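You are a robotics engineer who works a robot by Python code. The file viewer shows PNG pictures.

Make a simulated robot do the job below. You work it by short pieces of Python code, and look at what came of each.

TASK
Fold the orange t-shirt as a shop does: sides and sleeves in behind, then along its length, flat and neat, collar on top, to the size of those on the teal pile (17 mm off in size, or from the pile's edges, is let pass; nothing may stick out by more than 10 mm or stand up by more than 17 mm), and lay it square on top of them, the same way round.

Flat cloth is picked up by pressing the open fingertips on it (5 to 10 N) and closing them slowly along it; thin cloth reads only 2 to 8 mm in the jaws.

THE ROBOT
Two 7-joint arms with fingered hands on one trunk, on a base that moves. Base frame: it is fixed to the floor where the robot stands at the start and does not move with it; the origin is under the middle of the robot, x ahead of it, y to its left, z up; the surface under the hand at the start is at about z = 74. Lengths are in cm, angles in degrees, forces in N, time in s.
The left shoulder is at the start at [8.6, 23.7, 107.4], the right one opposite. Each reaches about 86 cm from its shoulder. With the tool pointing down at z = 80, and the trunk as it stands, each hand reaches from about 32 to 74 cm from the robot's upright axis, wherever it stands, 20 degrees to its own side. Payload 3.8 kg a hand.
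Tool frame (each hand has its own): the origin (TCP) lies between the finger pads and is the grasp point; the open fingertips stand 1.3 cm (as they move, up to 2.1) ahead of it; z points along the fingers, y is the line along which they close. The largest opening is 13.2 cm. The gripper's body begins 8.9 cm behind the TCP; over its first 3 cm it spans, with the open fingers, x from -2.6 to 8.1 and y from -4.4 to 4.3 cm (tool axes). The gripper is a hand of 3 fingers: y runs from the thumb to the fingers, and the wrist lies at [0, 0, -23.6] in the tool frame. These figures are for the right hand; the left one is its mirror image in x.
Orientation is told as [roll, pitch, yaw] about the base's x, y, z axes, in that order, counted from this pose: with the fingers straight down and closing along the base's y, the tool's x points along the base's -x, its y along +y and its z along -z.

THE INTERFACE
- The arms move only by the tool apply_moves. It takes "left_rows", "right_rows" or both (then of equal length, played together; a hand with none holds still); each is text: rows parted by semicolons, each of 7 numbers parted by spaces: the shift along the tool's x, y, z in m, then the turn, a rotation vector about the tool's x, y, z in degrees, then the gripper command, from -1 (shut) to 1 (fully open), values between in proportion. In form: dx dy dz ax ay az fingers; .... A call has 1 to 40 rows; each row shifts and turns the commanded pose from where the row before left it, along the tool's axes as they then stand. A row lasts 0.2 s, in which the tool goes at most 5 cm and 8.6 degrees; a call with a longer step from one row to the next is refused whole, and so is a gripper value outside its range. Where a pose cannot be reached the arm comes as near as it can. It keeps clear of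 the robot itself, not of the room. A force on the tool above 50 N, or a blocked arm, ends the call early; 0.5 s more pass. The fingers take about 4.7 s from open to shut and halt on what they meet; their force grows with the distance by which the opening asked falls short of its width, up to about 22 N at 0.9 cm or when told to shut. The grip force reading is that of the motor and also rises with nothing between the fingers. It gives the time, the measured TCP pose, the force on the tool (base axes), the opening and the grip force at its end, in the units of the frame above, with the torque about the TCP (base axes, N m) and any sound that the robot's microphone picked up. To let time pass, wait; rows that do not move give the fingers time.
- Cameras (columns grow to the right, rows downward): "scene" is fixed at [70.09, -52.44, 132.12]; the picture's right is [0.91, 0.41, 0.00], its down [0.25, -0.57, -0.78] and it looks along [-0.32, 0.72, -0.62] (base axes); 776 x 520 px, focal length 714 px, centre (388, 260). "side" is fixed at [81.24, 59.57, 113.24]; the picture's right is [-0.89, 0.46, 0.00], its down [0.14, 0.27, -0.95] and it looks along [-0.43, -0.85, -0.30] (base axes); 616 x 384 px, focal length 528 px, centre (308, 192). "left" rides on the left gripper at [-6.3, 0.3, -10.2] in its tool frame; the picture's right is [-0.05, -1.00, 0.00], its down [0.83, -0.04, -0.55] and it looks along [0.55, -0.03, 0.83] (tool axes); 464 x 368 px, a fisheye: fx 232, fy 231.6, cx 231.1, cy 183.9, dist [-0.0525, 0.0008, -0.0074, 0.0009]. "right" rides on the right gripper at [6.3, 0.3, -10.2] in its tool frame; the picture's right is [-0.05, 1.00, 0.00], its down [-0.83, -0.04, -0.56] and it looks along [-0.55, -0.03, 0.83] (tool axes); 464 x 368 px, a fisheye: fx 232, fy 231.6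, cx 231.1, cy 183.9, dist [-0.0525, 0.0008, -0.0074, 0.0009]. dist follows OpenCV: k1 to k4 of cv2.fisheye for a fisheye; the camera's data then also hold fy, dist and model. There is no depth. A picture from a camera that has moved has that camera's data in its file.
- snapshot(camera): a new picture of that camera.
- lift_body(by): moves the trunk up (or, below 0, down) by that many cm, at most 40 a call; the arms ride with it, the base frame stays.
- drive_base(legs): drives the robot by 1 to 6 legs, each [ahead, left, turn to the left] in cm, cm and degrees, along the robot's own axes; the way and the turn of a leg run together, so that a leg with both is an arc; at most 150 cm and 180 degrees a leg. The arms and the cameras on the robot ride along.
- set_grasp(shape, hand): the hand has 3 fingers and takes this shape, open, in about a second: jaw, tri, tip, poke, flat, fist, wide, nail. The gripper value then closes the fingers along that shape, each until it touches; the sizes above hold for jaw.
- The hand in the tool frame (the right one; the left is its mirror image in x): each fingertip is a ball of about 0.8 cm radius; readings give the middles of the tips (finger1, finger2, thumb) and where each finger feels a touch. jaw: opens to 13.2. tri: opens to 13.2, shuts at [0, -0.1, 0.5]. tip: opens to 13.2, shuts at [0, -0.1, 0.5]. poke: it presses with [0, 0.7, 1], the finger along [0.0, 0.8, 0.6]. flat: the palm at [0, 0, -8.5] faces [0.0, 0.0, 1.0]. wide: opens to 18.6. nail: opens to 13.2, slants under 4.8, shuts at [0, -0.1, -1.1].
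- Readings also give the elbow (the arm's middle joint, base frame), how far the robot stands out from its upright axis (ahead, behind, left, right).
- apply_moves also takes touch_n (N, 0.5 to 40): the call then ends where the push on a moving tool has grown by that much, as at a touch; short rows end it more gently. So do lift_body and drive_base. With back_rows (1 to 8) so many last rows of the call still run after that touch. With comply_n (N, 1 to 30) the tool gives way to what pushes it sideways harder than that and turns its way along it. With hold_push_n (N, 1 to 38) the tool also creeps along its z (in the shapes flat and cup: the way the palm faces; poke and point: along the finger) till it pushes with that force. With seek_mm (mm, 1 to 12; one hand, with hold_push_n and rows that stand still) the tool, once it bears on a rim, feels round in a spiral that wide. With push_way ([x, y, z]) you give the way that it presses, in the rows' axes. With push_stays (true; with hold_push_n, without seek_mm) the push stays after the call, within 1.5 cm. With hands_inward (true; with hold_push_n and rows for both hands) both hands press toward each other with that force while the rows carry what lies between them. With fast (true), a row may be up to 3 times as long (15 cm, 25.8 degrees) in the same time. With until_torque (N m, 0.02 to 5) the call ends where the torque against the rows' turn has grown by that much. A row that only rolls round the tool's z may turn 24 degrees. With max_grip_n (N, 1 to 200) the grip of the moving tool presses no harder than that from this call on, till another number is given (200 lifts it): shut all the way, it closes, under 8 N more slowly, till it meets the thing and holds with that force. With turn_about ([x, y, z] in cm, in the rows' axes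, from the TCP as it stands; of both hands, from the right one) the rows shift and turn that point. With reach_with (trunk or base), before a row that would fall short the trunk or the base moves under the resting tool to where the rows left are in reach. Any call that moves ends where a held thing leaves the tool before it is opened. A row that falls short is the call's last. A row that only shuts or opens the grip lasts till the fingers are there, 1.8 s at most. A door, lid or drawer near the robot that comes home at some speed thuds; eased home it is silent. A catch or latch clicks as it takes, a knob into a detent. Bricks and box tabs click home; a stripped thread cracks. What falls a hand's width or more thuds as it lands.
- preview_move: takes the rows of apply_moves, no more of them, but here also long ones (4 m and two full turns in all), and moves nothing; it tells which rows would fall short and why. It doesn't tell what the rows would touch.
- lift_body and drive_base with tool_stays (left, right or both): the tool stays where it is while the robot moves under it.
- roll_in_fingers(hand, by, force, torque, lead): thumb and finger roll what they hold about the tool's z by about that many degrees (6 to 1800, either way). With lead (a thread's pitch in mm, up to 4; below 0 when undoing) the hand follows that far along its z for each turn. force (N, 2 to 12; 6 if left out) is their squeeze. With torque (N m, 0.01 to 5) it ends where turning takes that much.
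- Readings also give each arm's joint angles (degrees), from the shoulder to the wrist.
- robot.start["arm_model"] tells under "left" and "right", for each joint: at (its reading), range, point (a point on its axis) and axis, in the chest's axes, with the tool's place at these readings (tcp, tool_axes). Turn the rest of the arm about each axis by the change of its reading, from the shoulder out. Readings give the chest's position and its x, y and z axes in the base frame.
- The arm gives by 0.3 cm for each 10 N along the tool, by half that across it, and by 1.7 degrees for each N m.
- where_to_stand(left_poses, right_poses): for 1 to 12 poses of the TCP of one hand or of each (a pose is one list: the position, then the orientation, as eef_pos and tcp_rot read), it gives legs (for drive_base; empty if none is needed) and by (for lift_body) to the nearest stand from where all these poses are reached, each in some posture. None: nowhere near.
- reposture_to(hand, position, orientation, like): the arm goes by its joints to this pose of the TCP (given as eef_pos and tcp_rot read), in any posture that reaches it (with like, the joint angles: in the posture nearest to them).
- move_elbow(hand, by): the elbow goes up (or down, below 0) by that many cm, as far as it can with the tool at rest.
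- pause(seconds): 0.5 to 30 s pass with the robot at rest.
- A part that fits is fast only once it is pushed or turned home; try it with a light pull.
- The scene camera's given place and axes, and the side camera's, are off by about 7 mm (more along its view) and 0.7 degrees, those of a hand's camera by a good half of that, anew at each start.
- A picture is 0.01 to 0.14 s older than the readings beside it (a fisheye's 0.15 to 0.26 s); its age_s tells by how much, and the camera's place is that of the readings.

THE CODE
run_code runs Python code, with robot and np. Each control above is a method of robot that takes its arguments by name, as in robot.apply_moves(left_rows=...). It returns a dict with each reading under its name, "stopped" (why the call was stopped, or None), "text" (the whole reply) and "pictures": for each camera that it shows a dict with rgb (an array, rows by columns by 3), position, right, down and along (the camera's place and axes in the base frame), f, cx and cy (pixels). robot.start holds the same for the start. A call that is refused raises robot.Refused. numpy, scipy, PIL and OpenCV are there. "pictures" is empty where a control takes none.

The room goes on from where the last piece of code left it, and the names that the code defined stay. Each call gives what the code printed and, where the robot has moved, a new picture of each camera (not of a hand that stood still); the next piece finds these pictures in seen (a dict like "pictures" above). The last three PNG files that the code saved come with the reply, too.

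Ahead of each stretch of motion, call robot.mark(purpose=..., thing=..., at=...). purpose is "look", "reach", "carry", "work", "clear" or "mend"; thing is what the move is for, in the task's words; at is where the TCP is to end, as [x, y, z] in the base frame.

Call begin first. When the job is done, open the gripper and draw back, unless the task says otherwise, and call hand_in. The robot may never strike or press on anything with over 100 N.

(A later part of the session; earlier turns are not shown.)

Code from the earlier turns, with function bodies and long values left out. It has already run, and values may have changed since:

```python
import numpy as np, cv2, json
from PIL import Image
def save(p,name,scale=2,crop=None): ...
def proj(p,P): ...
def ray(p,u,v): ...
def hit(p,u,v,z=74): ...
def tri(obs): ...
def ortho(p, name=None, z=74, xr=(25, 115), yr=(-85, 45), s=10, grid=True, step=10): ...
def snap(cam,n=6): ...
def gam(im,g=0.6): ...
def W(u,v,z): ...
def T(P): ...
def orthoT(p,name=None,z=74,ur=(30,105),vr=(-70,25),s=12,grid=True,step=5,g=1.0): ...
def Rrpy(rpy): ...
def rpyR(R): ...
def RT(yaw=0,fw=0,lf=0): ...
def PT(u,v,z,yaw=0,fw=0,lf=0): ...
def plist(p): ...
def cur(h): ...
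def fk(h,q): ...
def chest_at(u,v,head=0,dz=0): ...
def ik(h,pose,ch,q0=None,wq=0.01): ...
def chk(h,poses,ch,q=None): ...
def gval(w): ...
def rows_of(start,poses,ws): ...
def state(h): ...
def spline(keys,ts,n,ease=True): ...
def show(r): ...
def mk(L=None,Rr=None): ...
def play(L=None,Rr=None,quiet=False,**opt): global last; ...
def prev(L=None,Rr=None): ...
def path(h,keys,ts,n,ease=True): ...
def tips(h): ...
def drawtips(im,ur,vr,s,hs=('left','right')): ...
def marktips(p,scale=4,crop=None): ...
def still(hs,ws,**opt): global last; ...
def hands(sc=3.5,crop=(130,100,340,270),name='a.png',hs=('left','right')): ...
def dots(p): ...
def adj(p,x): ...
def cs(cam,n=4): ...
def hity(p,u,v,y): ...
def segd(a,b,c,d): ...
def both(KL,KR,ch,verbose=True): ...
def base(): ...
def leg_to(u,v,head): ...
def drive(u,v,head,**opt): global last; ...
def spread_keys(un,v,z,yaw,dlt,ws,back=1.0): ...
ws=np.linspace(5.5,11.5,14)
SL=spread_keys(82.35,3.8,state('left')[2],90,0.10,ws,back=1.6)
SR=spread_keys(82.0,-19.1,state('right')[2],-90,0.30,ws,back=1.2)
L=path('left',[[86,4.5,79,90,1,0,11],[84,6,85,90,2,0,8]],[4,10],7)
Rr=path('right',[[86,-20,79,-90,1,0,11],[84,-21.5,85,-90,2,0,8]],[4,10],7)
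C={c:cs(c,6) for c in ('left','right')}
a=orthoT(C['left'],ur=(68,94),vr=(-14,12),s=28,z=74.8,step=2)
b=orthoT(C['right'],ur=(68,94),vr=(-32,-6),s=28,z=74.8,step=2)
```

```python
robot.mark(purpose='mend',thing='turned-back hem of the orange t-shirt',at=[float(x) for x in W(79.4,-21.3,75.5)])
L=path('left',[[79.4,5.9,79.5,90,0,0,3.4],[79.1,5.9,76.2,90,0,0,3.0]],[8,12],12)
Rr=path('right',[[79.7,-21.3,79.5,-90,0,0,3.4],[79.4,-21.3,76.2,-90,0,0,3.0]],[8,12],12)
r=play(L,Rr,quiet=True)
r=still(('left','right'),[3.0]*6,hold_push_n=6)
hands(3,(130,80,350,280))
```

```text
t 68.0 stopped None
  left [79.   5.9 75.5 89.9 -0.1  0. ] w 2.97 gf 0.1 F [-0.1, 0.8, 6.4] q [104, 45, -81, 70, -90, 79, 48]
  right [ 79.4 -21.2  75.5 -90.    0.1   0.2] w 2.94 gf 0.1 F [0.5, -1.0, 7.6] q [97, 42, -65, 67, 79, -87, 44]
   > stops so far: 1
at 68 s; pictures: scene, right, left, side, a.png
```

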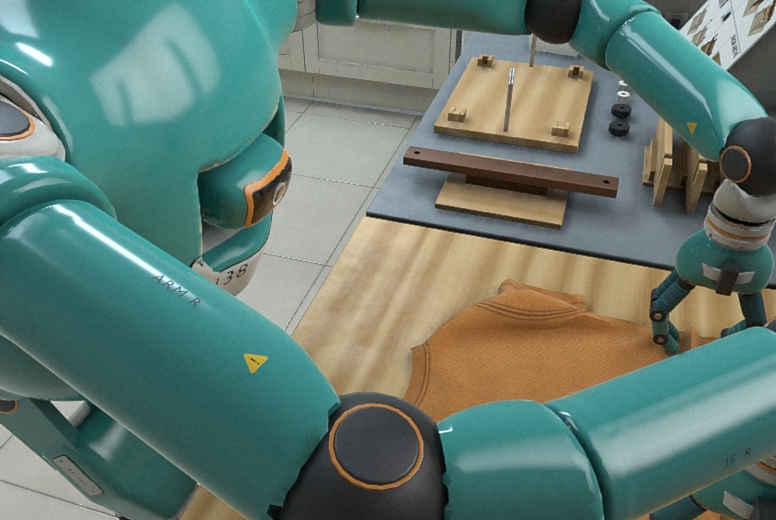

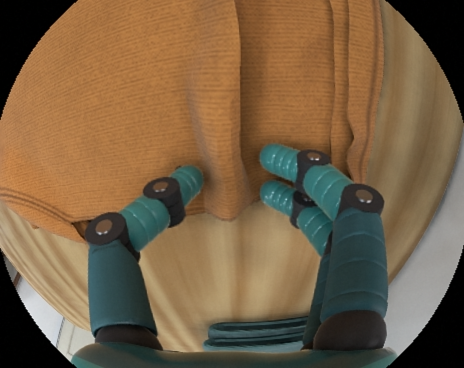

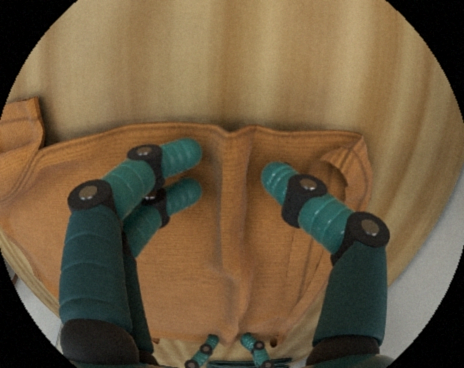

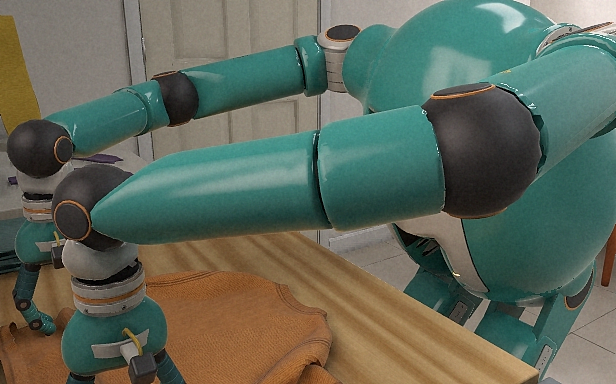

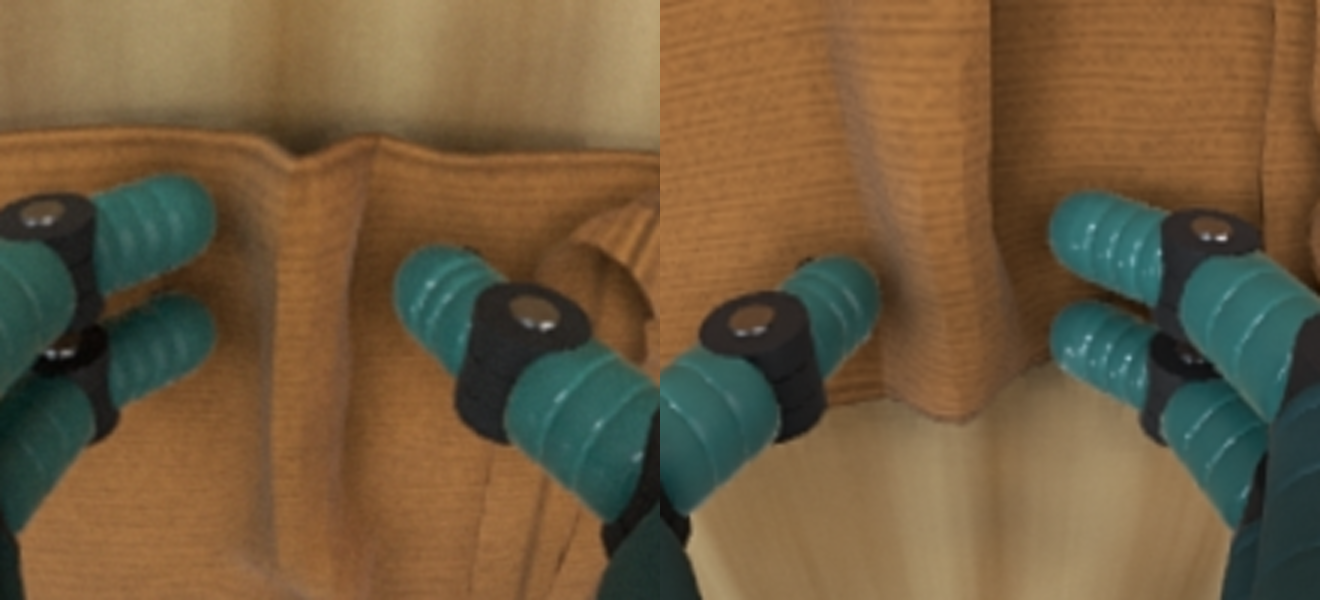

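```python
r=still(('left','right'),list(np.linspace(2.6,0,8))+[0],hold_push_n=6)
L=path('left',[[77,5.9,84.5,90,0,0,0]],[1],7); Rr=path('right',[[77.2,-21.3,84.5,-90,0,0,0]],[1],7)
r=play(L,Rr)
hands(3,(130,40,380,330))
```

```text
t 71.7 stopped None
  left [79.   5.9 75.4 89.9 -0.   0. ] w 0.69 gf 21.9 F [-1.0, 0.1, 6.3] q [104, 45, -81, 70, -90, 79, 49]
  right [ 79.4 -21.2  75.3 -90.1   0.1   0.2] w 0.87 gf 21.8 F [0.5, -0.3, 6.7] q [97, 42, -65, 67, 79, -87, 44]
   > stops so far: 1
t 73.5 stopped None
  left [77.1  5.9 84.3 90.   0.  -0.1] w 0.57 gf 22.1 F [-0.3, -0.5, -0.1] q [111, 51, -78, 80, -86, 86, 53]
  right [ 77.2 -21.3  84.2 -89.9  -0.    0. ] w 0.81 gf 22.2 F [0.1, 0.3, -0.4] q [101, 48, -61, 78, 83, -96, 50]
   > stops so far: 1
at 74 s; pictures: scene, right, left, side, a.png
```

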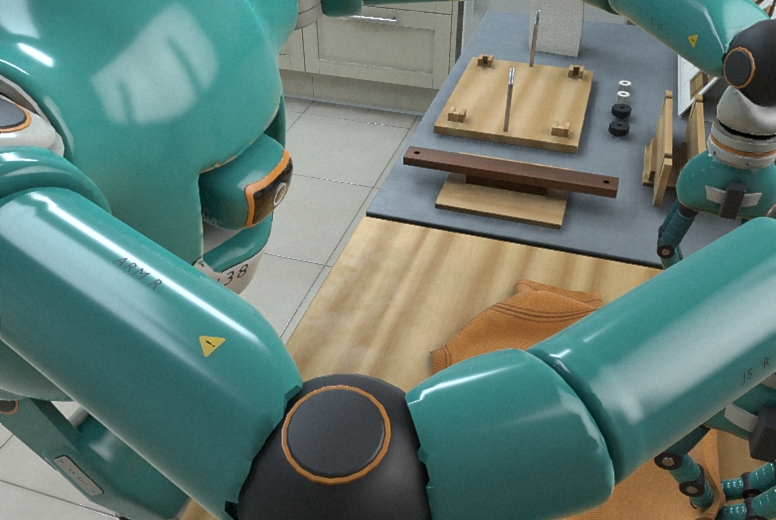

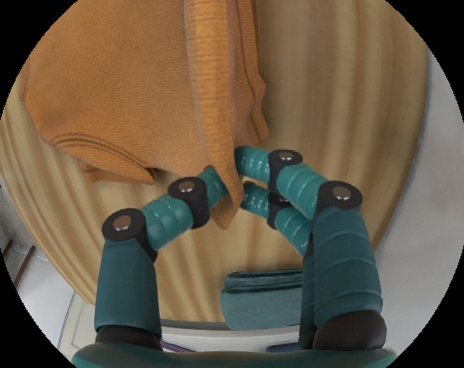

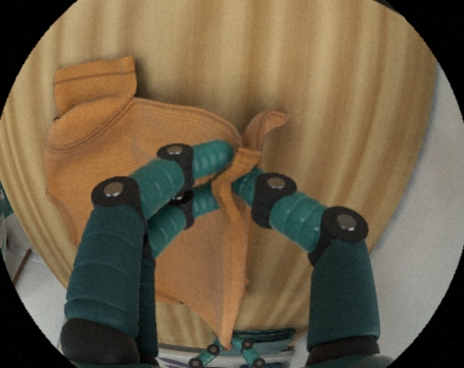

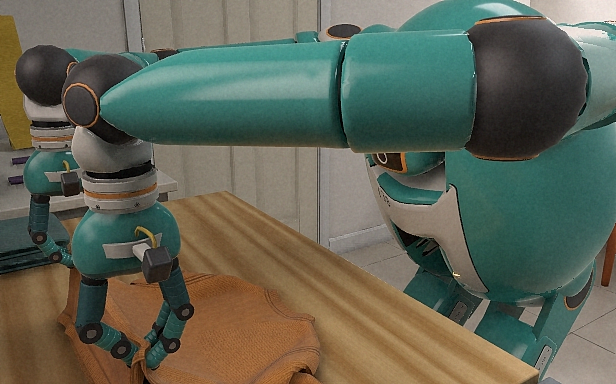

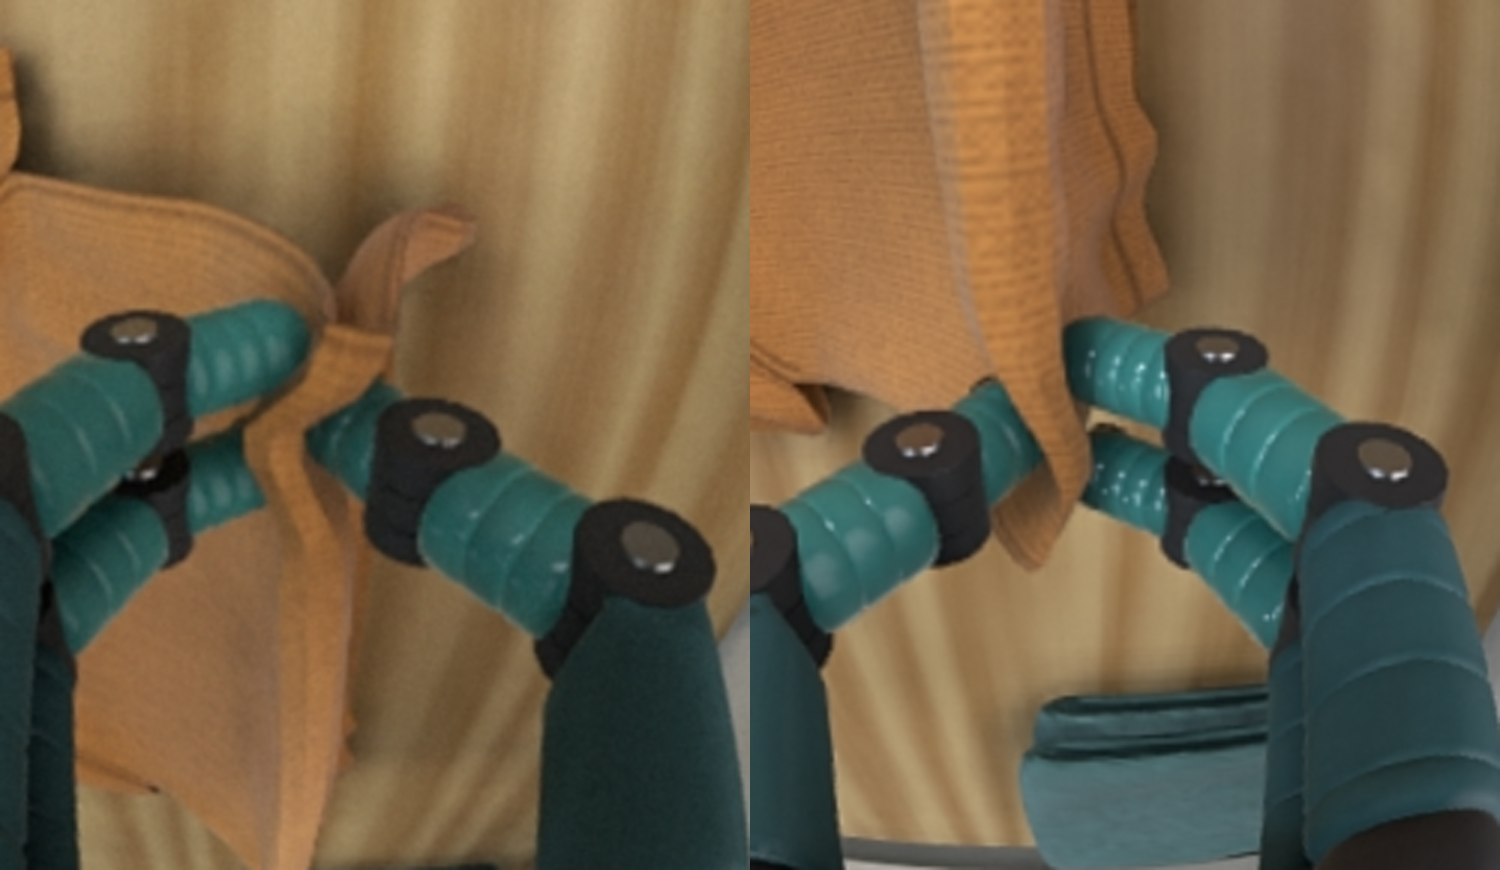

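```python
KL=[[74,5.9,81,90,0,0,0],[71.2,5.9,77.6,90,0,0,0],[70.6,5.9,77.6,90,0,0,2.5],[71,5.9,80,90,0,0,4],[75,5.9,84,90,8,0,4]]
KR=[[k[0]+.1,k[1]-27.2,k[2],-90,k[4],0,k[6]] for k in KL]
ts=[4,8,13,16,21]
L=path('left',KL,ts,21,ease=False); Rr=path('right',KR,ts,21,ease=False)
r=play(L,Rr)
def two(ur,vl,vr_,s=24,z=74.6,name='a.png',step=2):
    global C
    C={c:cs(c,4) for c in ('left','right')}
    a=drawtips(orthoT(C['left'],ur=ur,vr=vl,s=s,z=z,step=step),ur,vl,s,('left',)); b=drawtips(orthoT(C['right'],ur=ur,vr=vr_,s=s,z=z,step=step),ur,vr_,s,('right',))
    Image.fromarray(np.hstack([a,b])).save(name)
two((60,88),(-16,14),(-34,-4))
```

```text
t 79.3 stopped None
  left [75.   5.9 84.  90.   8.1  0. ] w 3.93 gf 0.1 F [-0.1, 0.0, 0.2] q [110, 57, -78, 95, -94, 81, 64]
  right [ 75.2 -21.3  84.  -90.    7.7  -0.2] w 3.93 gf 0.0 F [0.3, 0.1, -0.3] q [99, 53, -61, 93, 78, -92, 59]
   > stops so far: 1
at 79 s; pictures: scene, right, left, side, a.png
```

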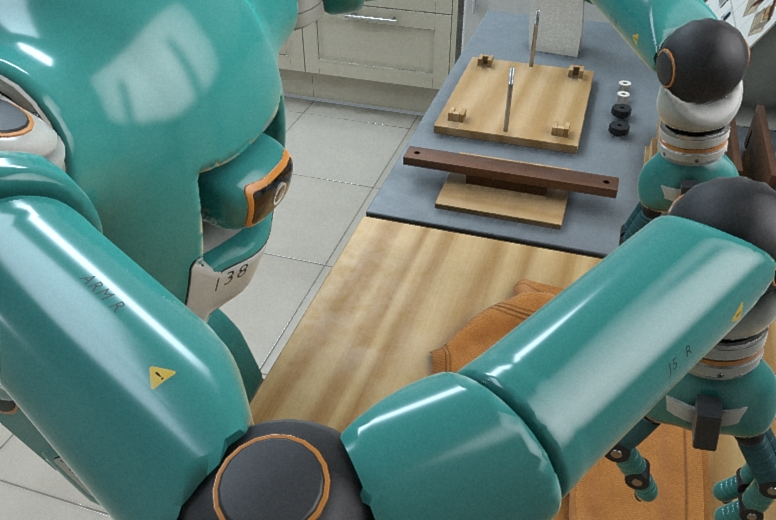

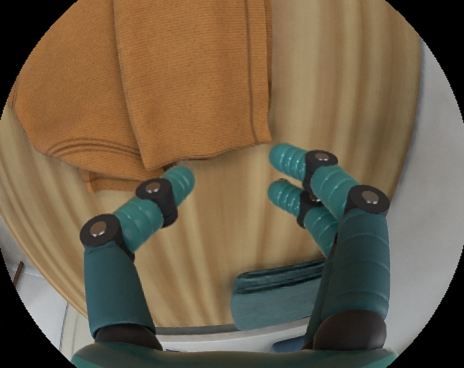

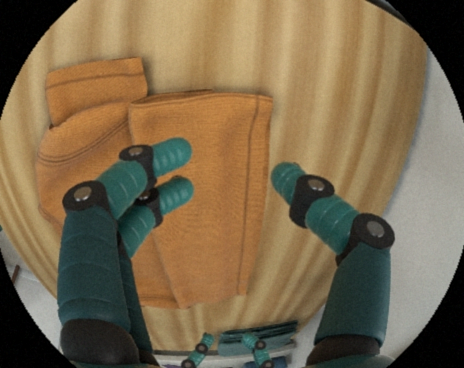

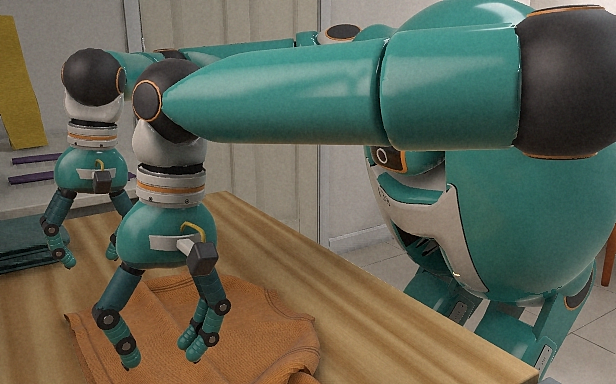

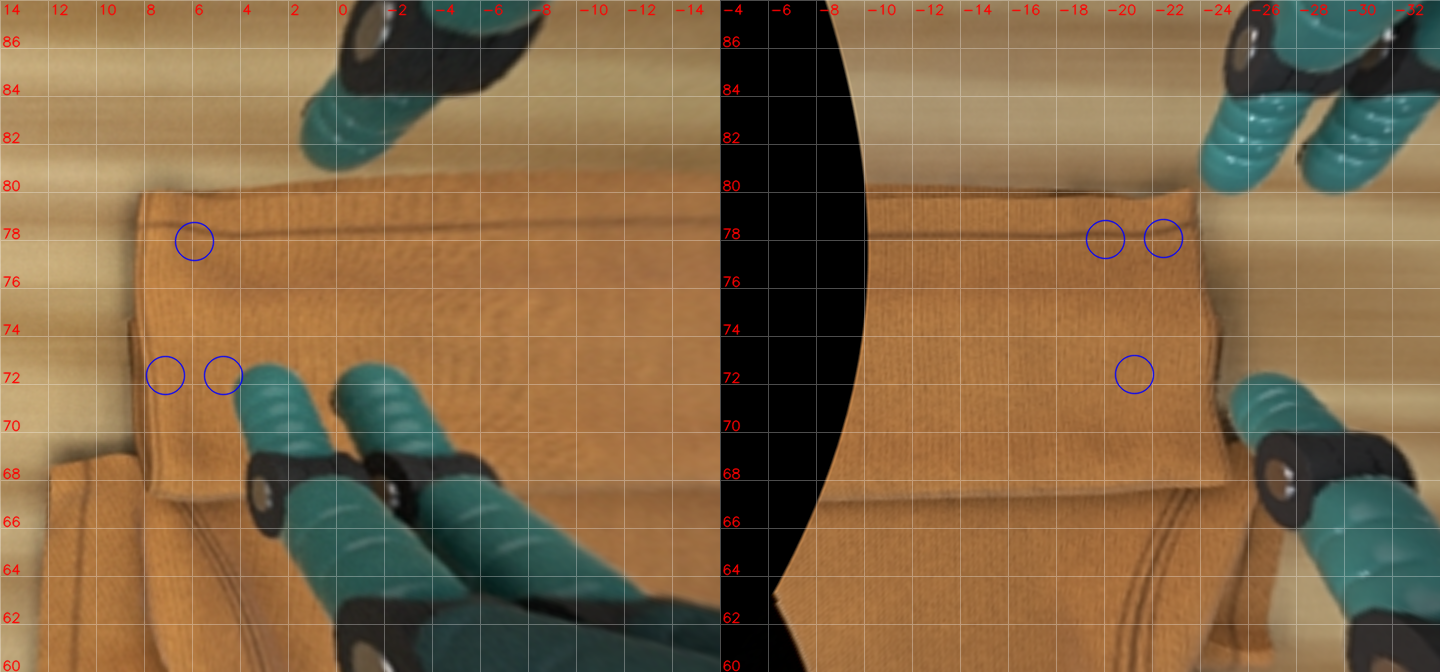

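```python
robot.mark(purpose='mend',thing='slack in the orange t-shirt',at=[float(x) for x in W(94,-21.2,75.6)])
print(robot.preview_move(**mk([[94.6,6,75.6,90,20,0,.4]],[[94.6,-21.2,75.6,-90,20,0,.4]]))['text'][:200])
L=path('left',[[78.9,6,76.5,90,20,0,.4]],[1],8); Rr=path('right',[[78.9,-21.2,76.5,-90,20,0,.4]],[1],8)
r=play(L,Rr,quiet=True)
r=still(('left','right'),[.4]*6,hold_push_n=4)
zl,zr=state('left')[2],state('right')[2]
L=path('left',[[90,6,zl,90,20,0,.4]],[1],11); Rr=path('right',[[90,-21.2,zr,-90,20,0,.4]],[1],11)
r=play(L,Rr,hold_push_n=4)
```

```text
every row is in reach
left fingertips at the last pose, as now bent (base frame): [[90.7, 17.5, 74.0], [90.9, 15.1, 74.1], [96.1, 16.9, 76.1]]
right fingertips at the last pose, as now bent (base fram
t 83.0 stopped None
  left [79.1  6.1 75.8 90.  19.9 -0.1] w 0.39 gf 0.0 F [-0.5, -0.2, 2.5] q [102, 54, -82, 94, -113, 68, 70]
  right [ 79.1 -21.2  75.8 -89.9  19.9   0.1] w 0.51 gf 0.1 F [-0.1, 0.0, 2.8] q [90, 51, -65, 93, 60, -77, 62]
   > stops so far: 1
t 85.7 stopped None
  left [90.   6.  75.5 90.  19.8 -0.1] w 0.48 gf 0.0 F [-1.0, 0.6, 3.5] q [104, 39, -79, 57, -105, 64, 46]
  right [ 90.1 -21.2  75.6 -90.   20.2   0.4] w 0.45 gf 0.0 F [-0.6, -0.2, 2.5] q [97, 36, -63, 55, 63, -70, 40]
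   > left_touch: [[-1.33, 0.8, 1.4], [0.93, 0.78, 1.43], -]
   > right_touch: [-, -, [0.39, -1.22, 1.4]]
   > stops so far: 1
at 86 s; pictures: scene, right, left, side
```

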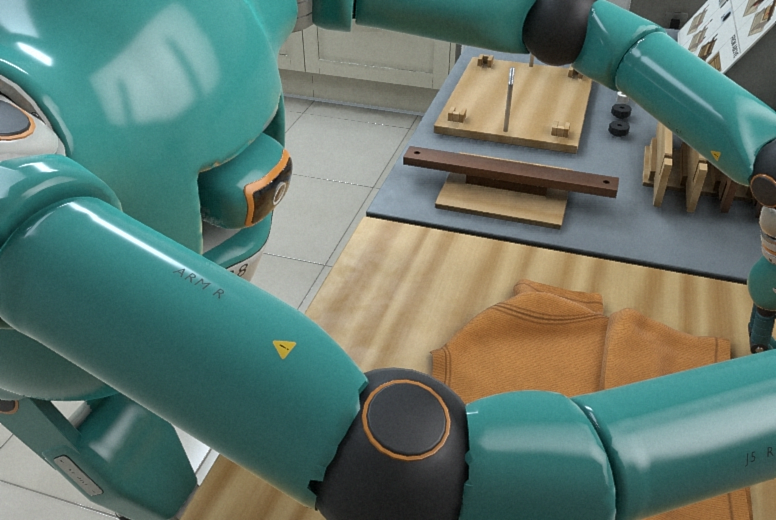

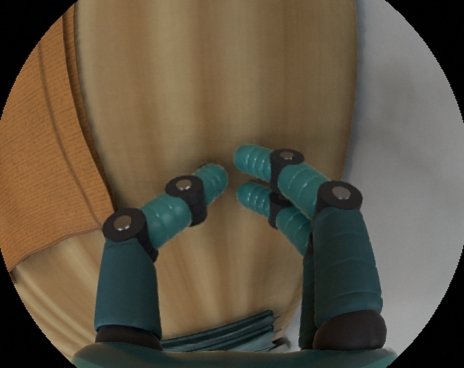

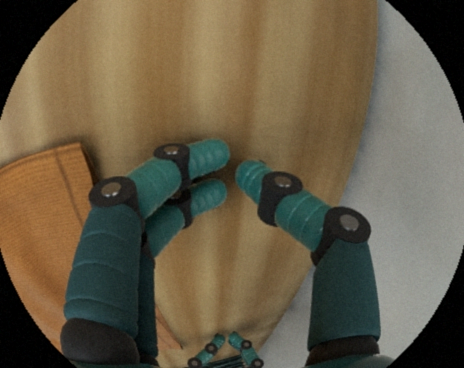

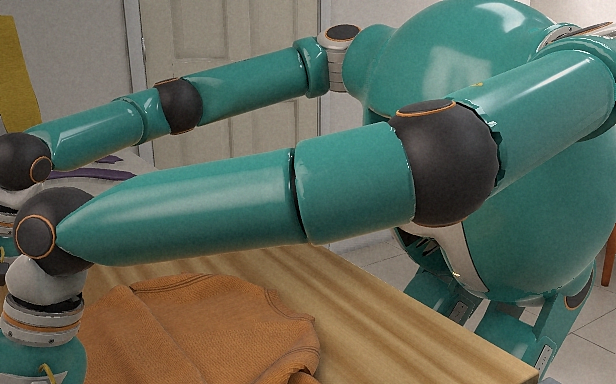

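```python
two((70,94),(-16,14),(-34,-4),z=74.3)
```

```text
at 86 s; pictures: a.png
```

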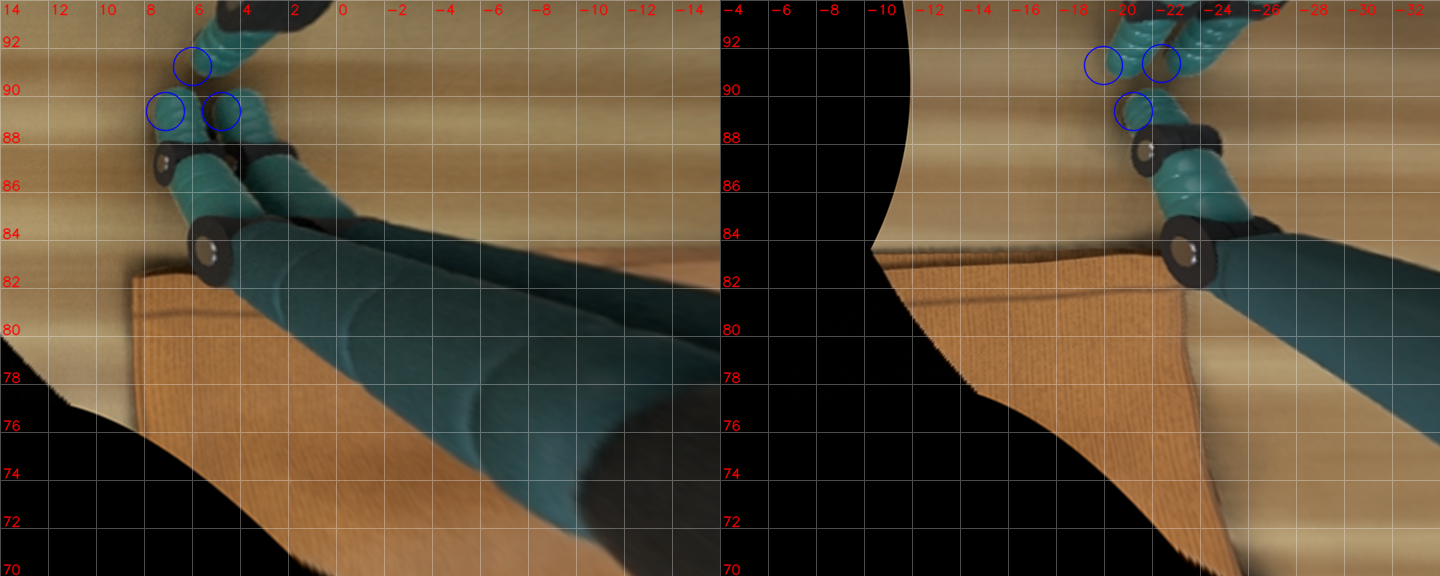

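```python
L=path('left',[[87,6.1,78.5,90,13,0,1.5],[81.6,6.1,78.2,90,2,0,2.6],[80.9,6.1,76.1,90,0,0,2.6]],[4,9,12],12)
Rr=path('right',[[87,-21,78.5,-90,13,0,1.5],[82.4,-20.9,78.2,-90,2,0,2.6],[81.8,-20.9,76.1,-90,0,0,2.6]],[4,9,12],12)
r=play(L,Rr,quiet=True)
r=still(('left','right'),[2.6]*6,hold_push_n=7)
i1=[cv2.resize(snap(h,1)['rgb'][110:250,165:305],None,fx=4,fy=4,interpolation=cv2.INTER_CUBIC) for h in ('left','right')]
r=still(('left','right'),list(np.linspace(2.3,0,8))+[0],hold_push_n=7)
i2=[cv2.resize(snap(h,2)['rgb'][110:250,165:305],None,fx=4,fy=4,interpolation=cv2.INTER_CUBIC) for h in ('left','right')]
Image.fromarray(np.vstack([np.hstack(i1),np.hstack(i2)])).save('a.png')
```

```text
t 90.0 stopped None
  left [80.9  6.1 75.5 90.4  0.3  0.3] w 2.58 gf 0.1 F [-0.7, 0.3, 7.3] q [103, 42, -77, 63, -92, 81, 45]
  right [ 81.8 -20.9  75.4 -90.1  -0.    0. ] w 2.58 gf 0.1 F [-0.3, -0.3, 6.9] q [97, 36, -60, 56, 74, -89, 38]
   > stops so far: 1
t 93.3 stopped None
  left [81.   6.1 75.3 90.4  0.5  0.3] w 0.66 gf 21.6 F [-0.8, 0.3, 7.4] q [103, 42, -77, 63, -93, 80, 45]
  right [ 81.8 -20.9  75.1 -90.1   0.3  -0. ] w 0.84 gf 21.3 F [-0.2, -0.4, 7.3] q [97, 36, -60, 57, 74, -88, 38]
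   > stops so far: 1
at 93 s; pictures: scene, right, left, side, a.png
```

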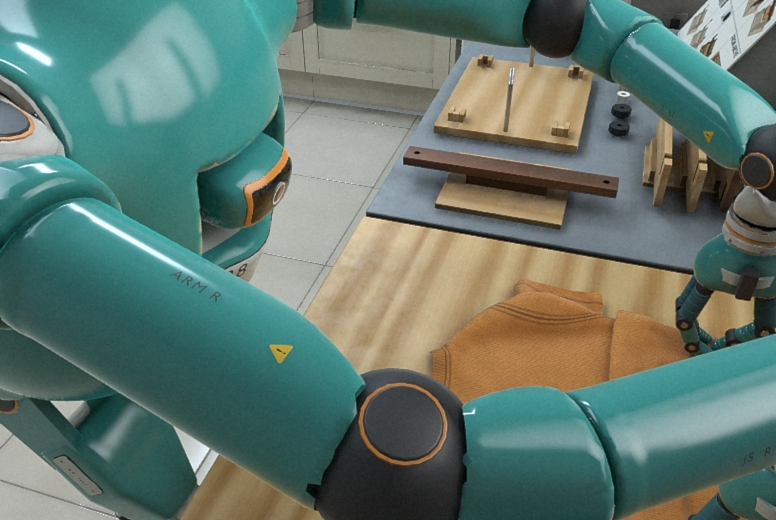

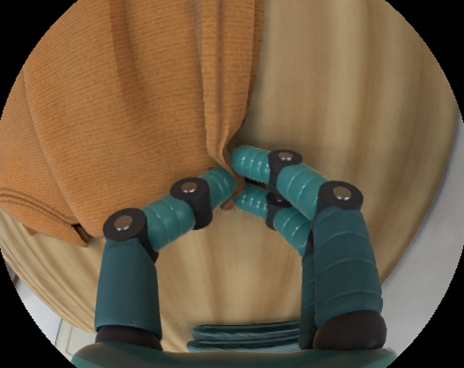

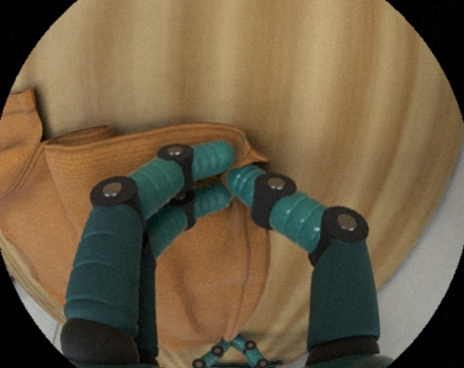

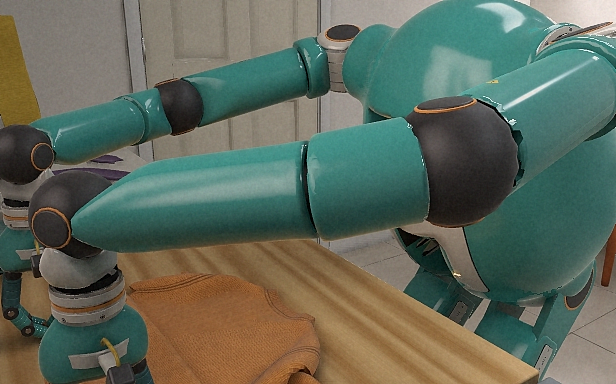

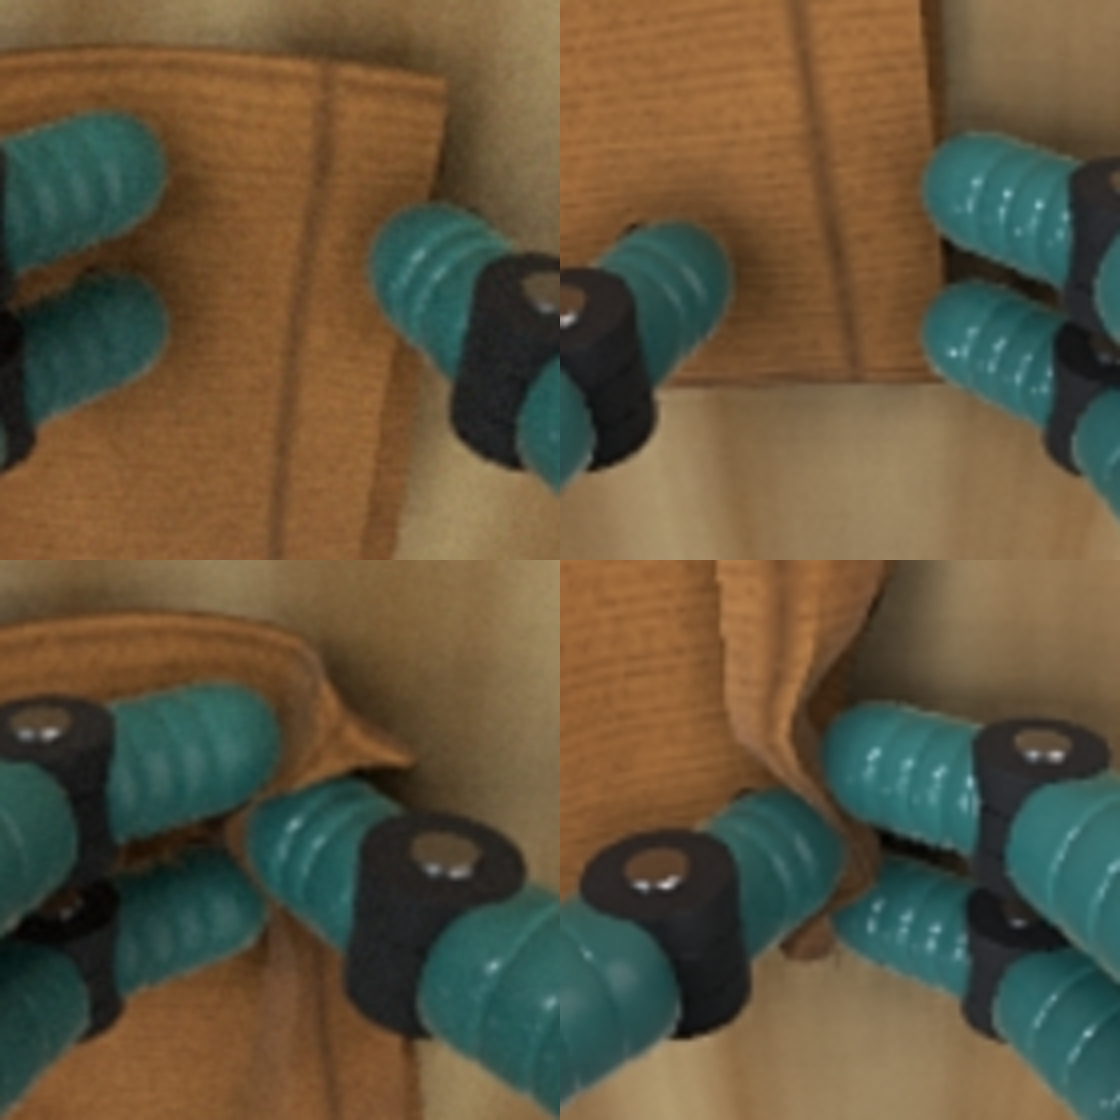

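```python
print(state('left'),state('right'),base())
sc=cs('scene'); print('collar tip',T(hit(sc,431,352,74.6)))
KL=[[83,6.2,77.8,90,4,0,0],[91.5,6.3,77.2,90,15,0,0]]
KR=[[83.6,-21.0,77.8,-90,4,0,0],[91.8,-21.2,77.2,-90,15,0,0]]
L=path('left',KL,[3,12],11); Rr=path('right',KR,[3,12],11)
p=robot.preview_move(**mk(L,Rr)); print(p['text'][:100])
if 'every row is in reach' in p['text']: r=play(L,Rr)
```

```text
[80.96  6.05 75.27 90.4   0.5   0.3   0.  ] [ 81.81 -20.88  75.1  -90.1    0.3   -0.     0.  ] [17.86 -6.57 -0.7 ]
collar tip [51.01 -3.28 74.6 ]
every row is in reach
left fingertips at the last pose, as now bent (base frame): [[89.5, 17.6, 76.2
t 96.0 stopped None
  left [91.5  6.3 76.7 89.7 14.6  0.1] w 0.6 gf 21.8 F [-0.1, -0.8, 0.2] q [106, 32, -77, 39, -99, 69, 32]
  right [ 91.9 -21.3  76.8 -90.1  14.7  -0.3] w 0.81 gf 21.9 F [0.1, 0.5, 0.0] q [103, 27, -59, 33, 66, -74, 27]
   > stops so far: 1
at 96 s; pictures: scene, right, left, side
```

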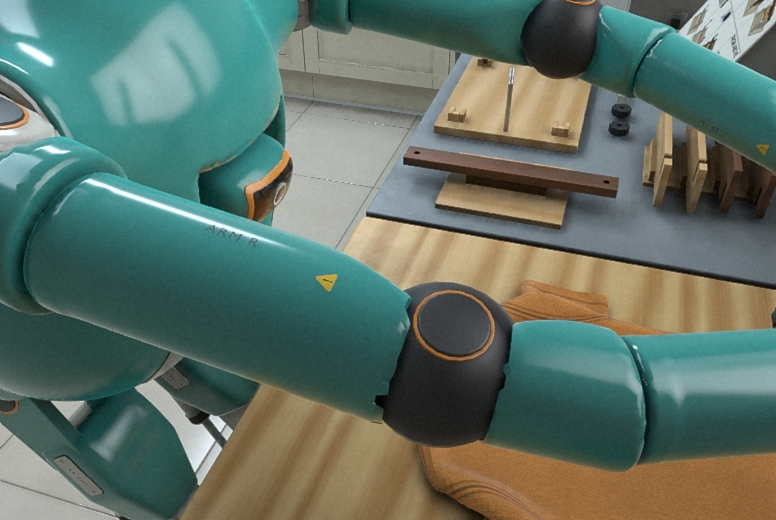

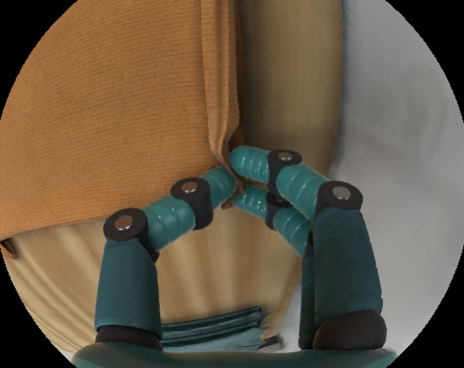

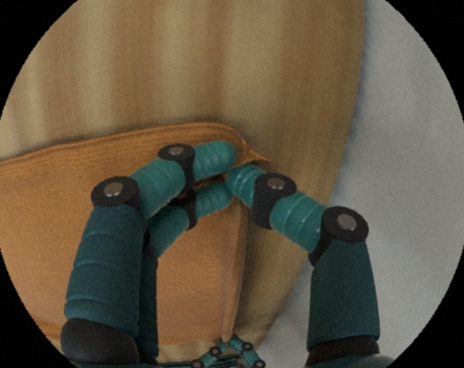

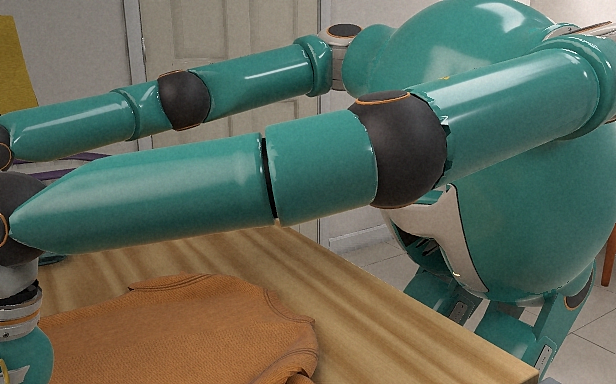

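```python
robot.mark(purpose='clear',thing='hem of the orange t-shirt',at=[float(x) for x in W(90,-21.3,83)])
KL=[[92.3,6.3,76.7,90,15,0,3.4],[92,6.3,79.5,90,15,0,4],[89,6.6,84,85,12,0,4]]
KR=[[92.6,-21.3,76.7,-90,15,0,3.4],[92.3,-21.3,79.5,-90,15,0,4],[89.3,-21.6,84,-85,12,0,4]]
L=path('left',KL,[7,10,13],13,ease=False); Rr=path('right',KR,[7,10,13],13,ease=False)
r=play(L,Rr,quiet=True)
D={c:cs(c,2) for c in ('left','right')}
robot.mark(purpose='reach',thing='sleeves of the orange t-shirt',at=[float(x) for x in W(65,-26,76)])
L=path('left',[[66,10.5,85,0,0,0,3]],[1],15); Rr=path('right',[[65,-26,85,0,0,0,3]],[1],15)
r=play(L,Rr)
a=orthoT(D['left'],ur=(78,100),vr=(-18,12),s=22,z=74.4,step=2); b=orthoT(D['right'],ur=(78,100),vr=(-32,-2),s=22,z=74.4,step=2)
Image.fromarray(np.hstack([a,b])).save('b.png')
two((48,78),(-8,20),(-36,-8),z=74.6)
```

```text
t 102.8 stopped None
  left [66.  10.5 85.   0.1  0.3  0.1] w 2.97 gf 0.1 F [0.2, -0.1, 0.0] q [106, 69, -74, 112, -86, 86, -22]
  right [ 65.  -26.1  85.1   0.1  -0.1  -0.3] w 3.0 gf 0.2 F [0.7, -0.2, 0.6] q [93, 66, -56, 112, 88, -97, -24]
   > stops so far: 1
at 103 s; pictures: scene, right, left, side, b.png, a.png
```

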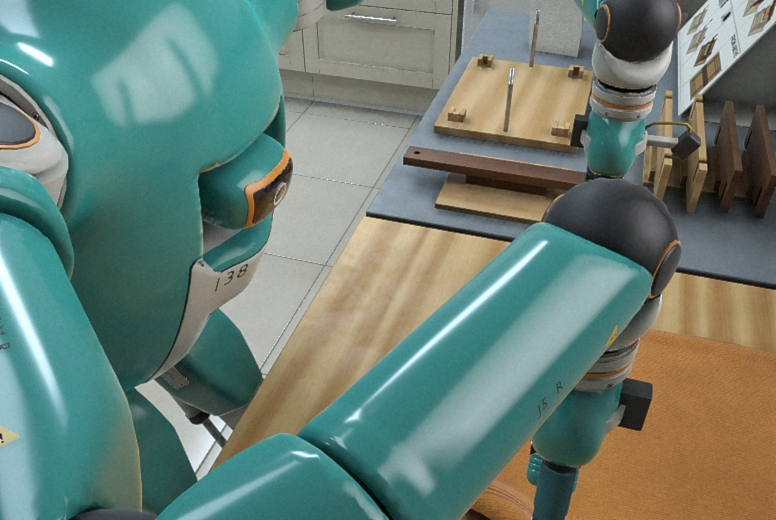

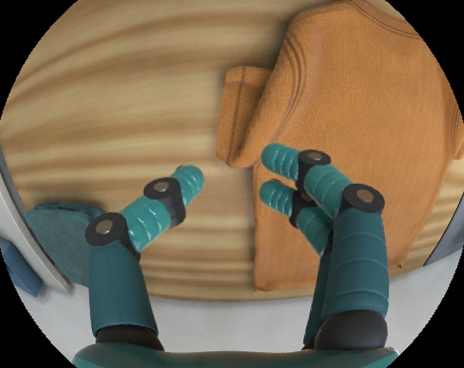

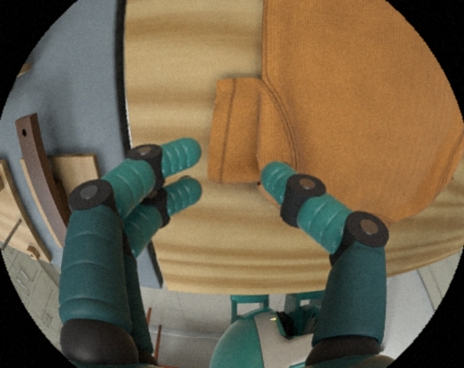

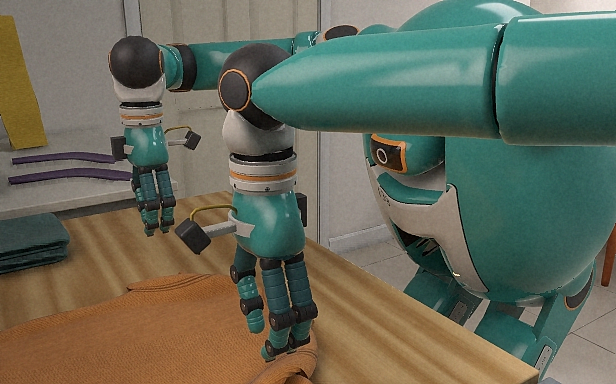

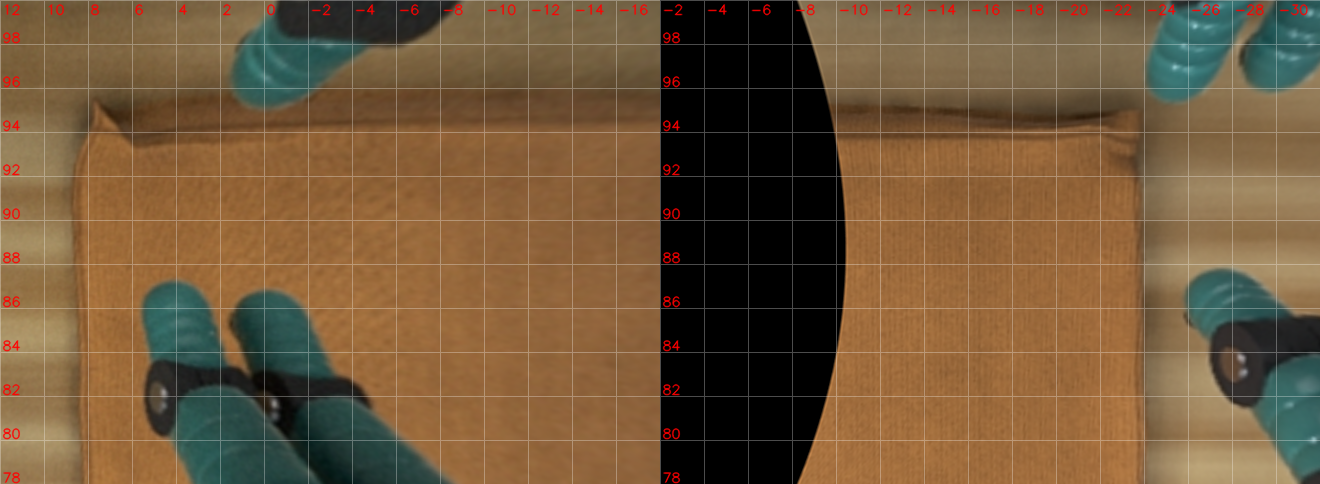

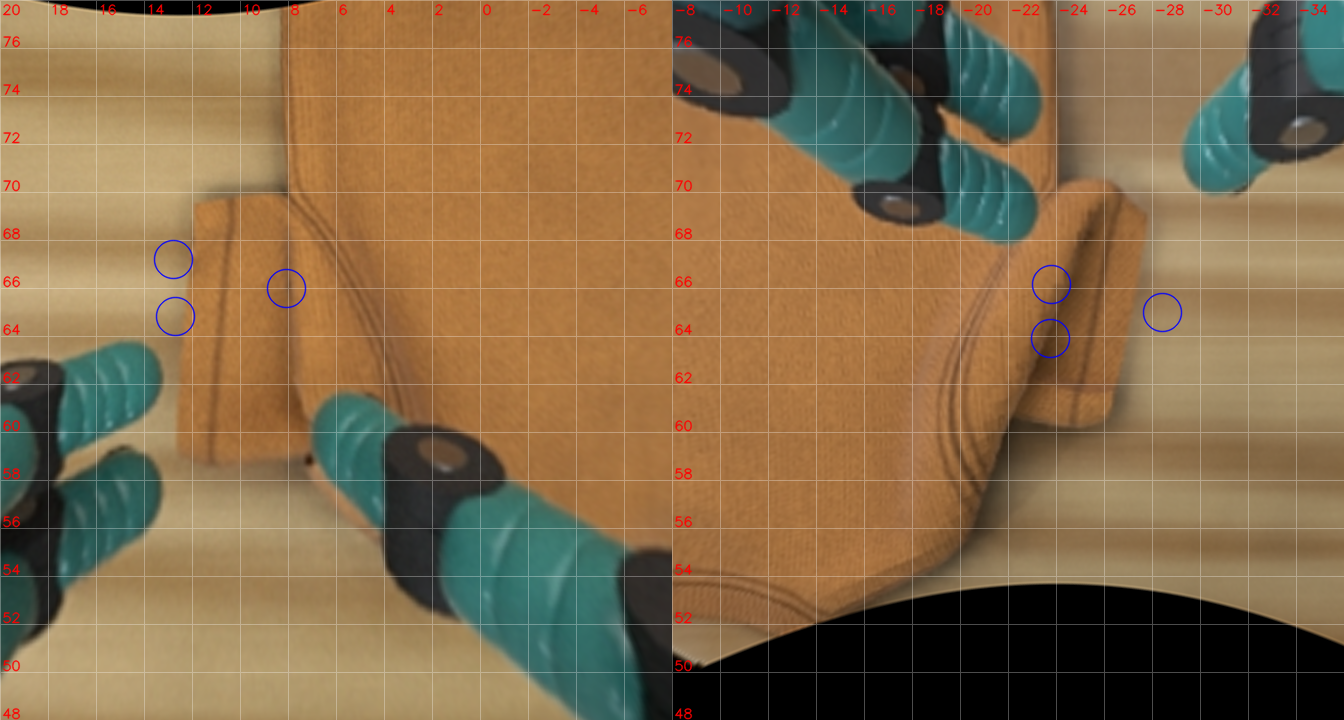

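```python
a=cv2.resize(C['left']['rgb'][65:205,185:315],None,fx=5.5,fy=5.5,interpolation=cv2.INTER_CUBIC); b=cv2.resize(C['right']['rgb'][40:180,195:325],None,fx=5.5,fy=5.5,interpolation=cv2.INTER_CUBIC)
Image.fromarray(np.hstack([a,b])).save('a.png')
save(cs('side',5),'b.png',6,(100,250,340,384))
```

```text
at 103 s; pictures: a.png, b.png
```

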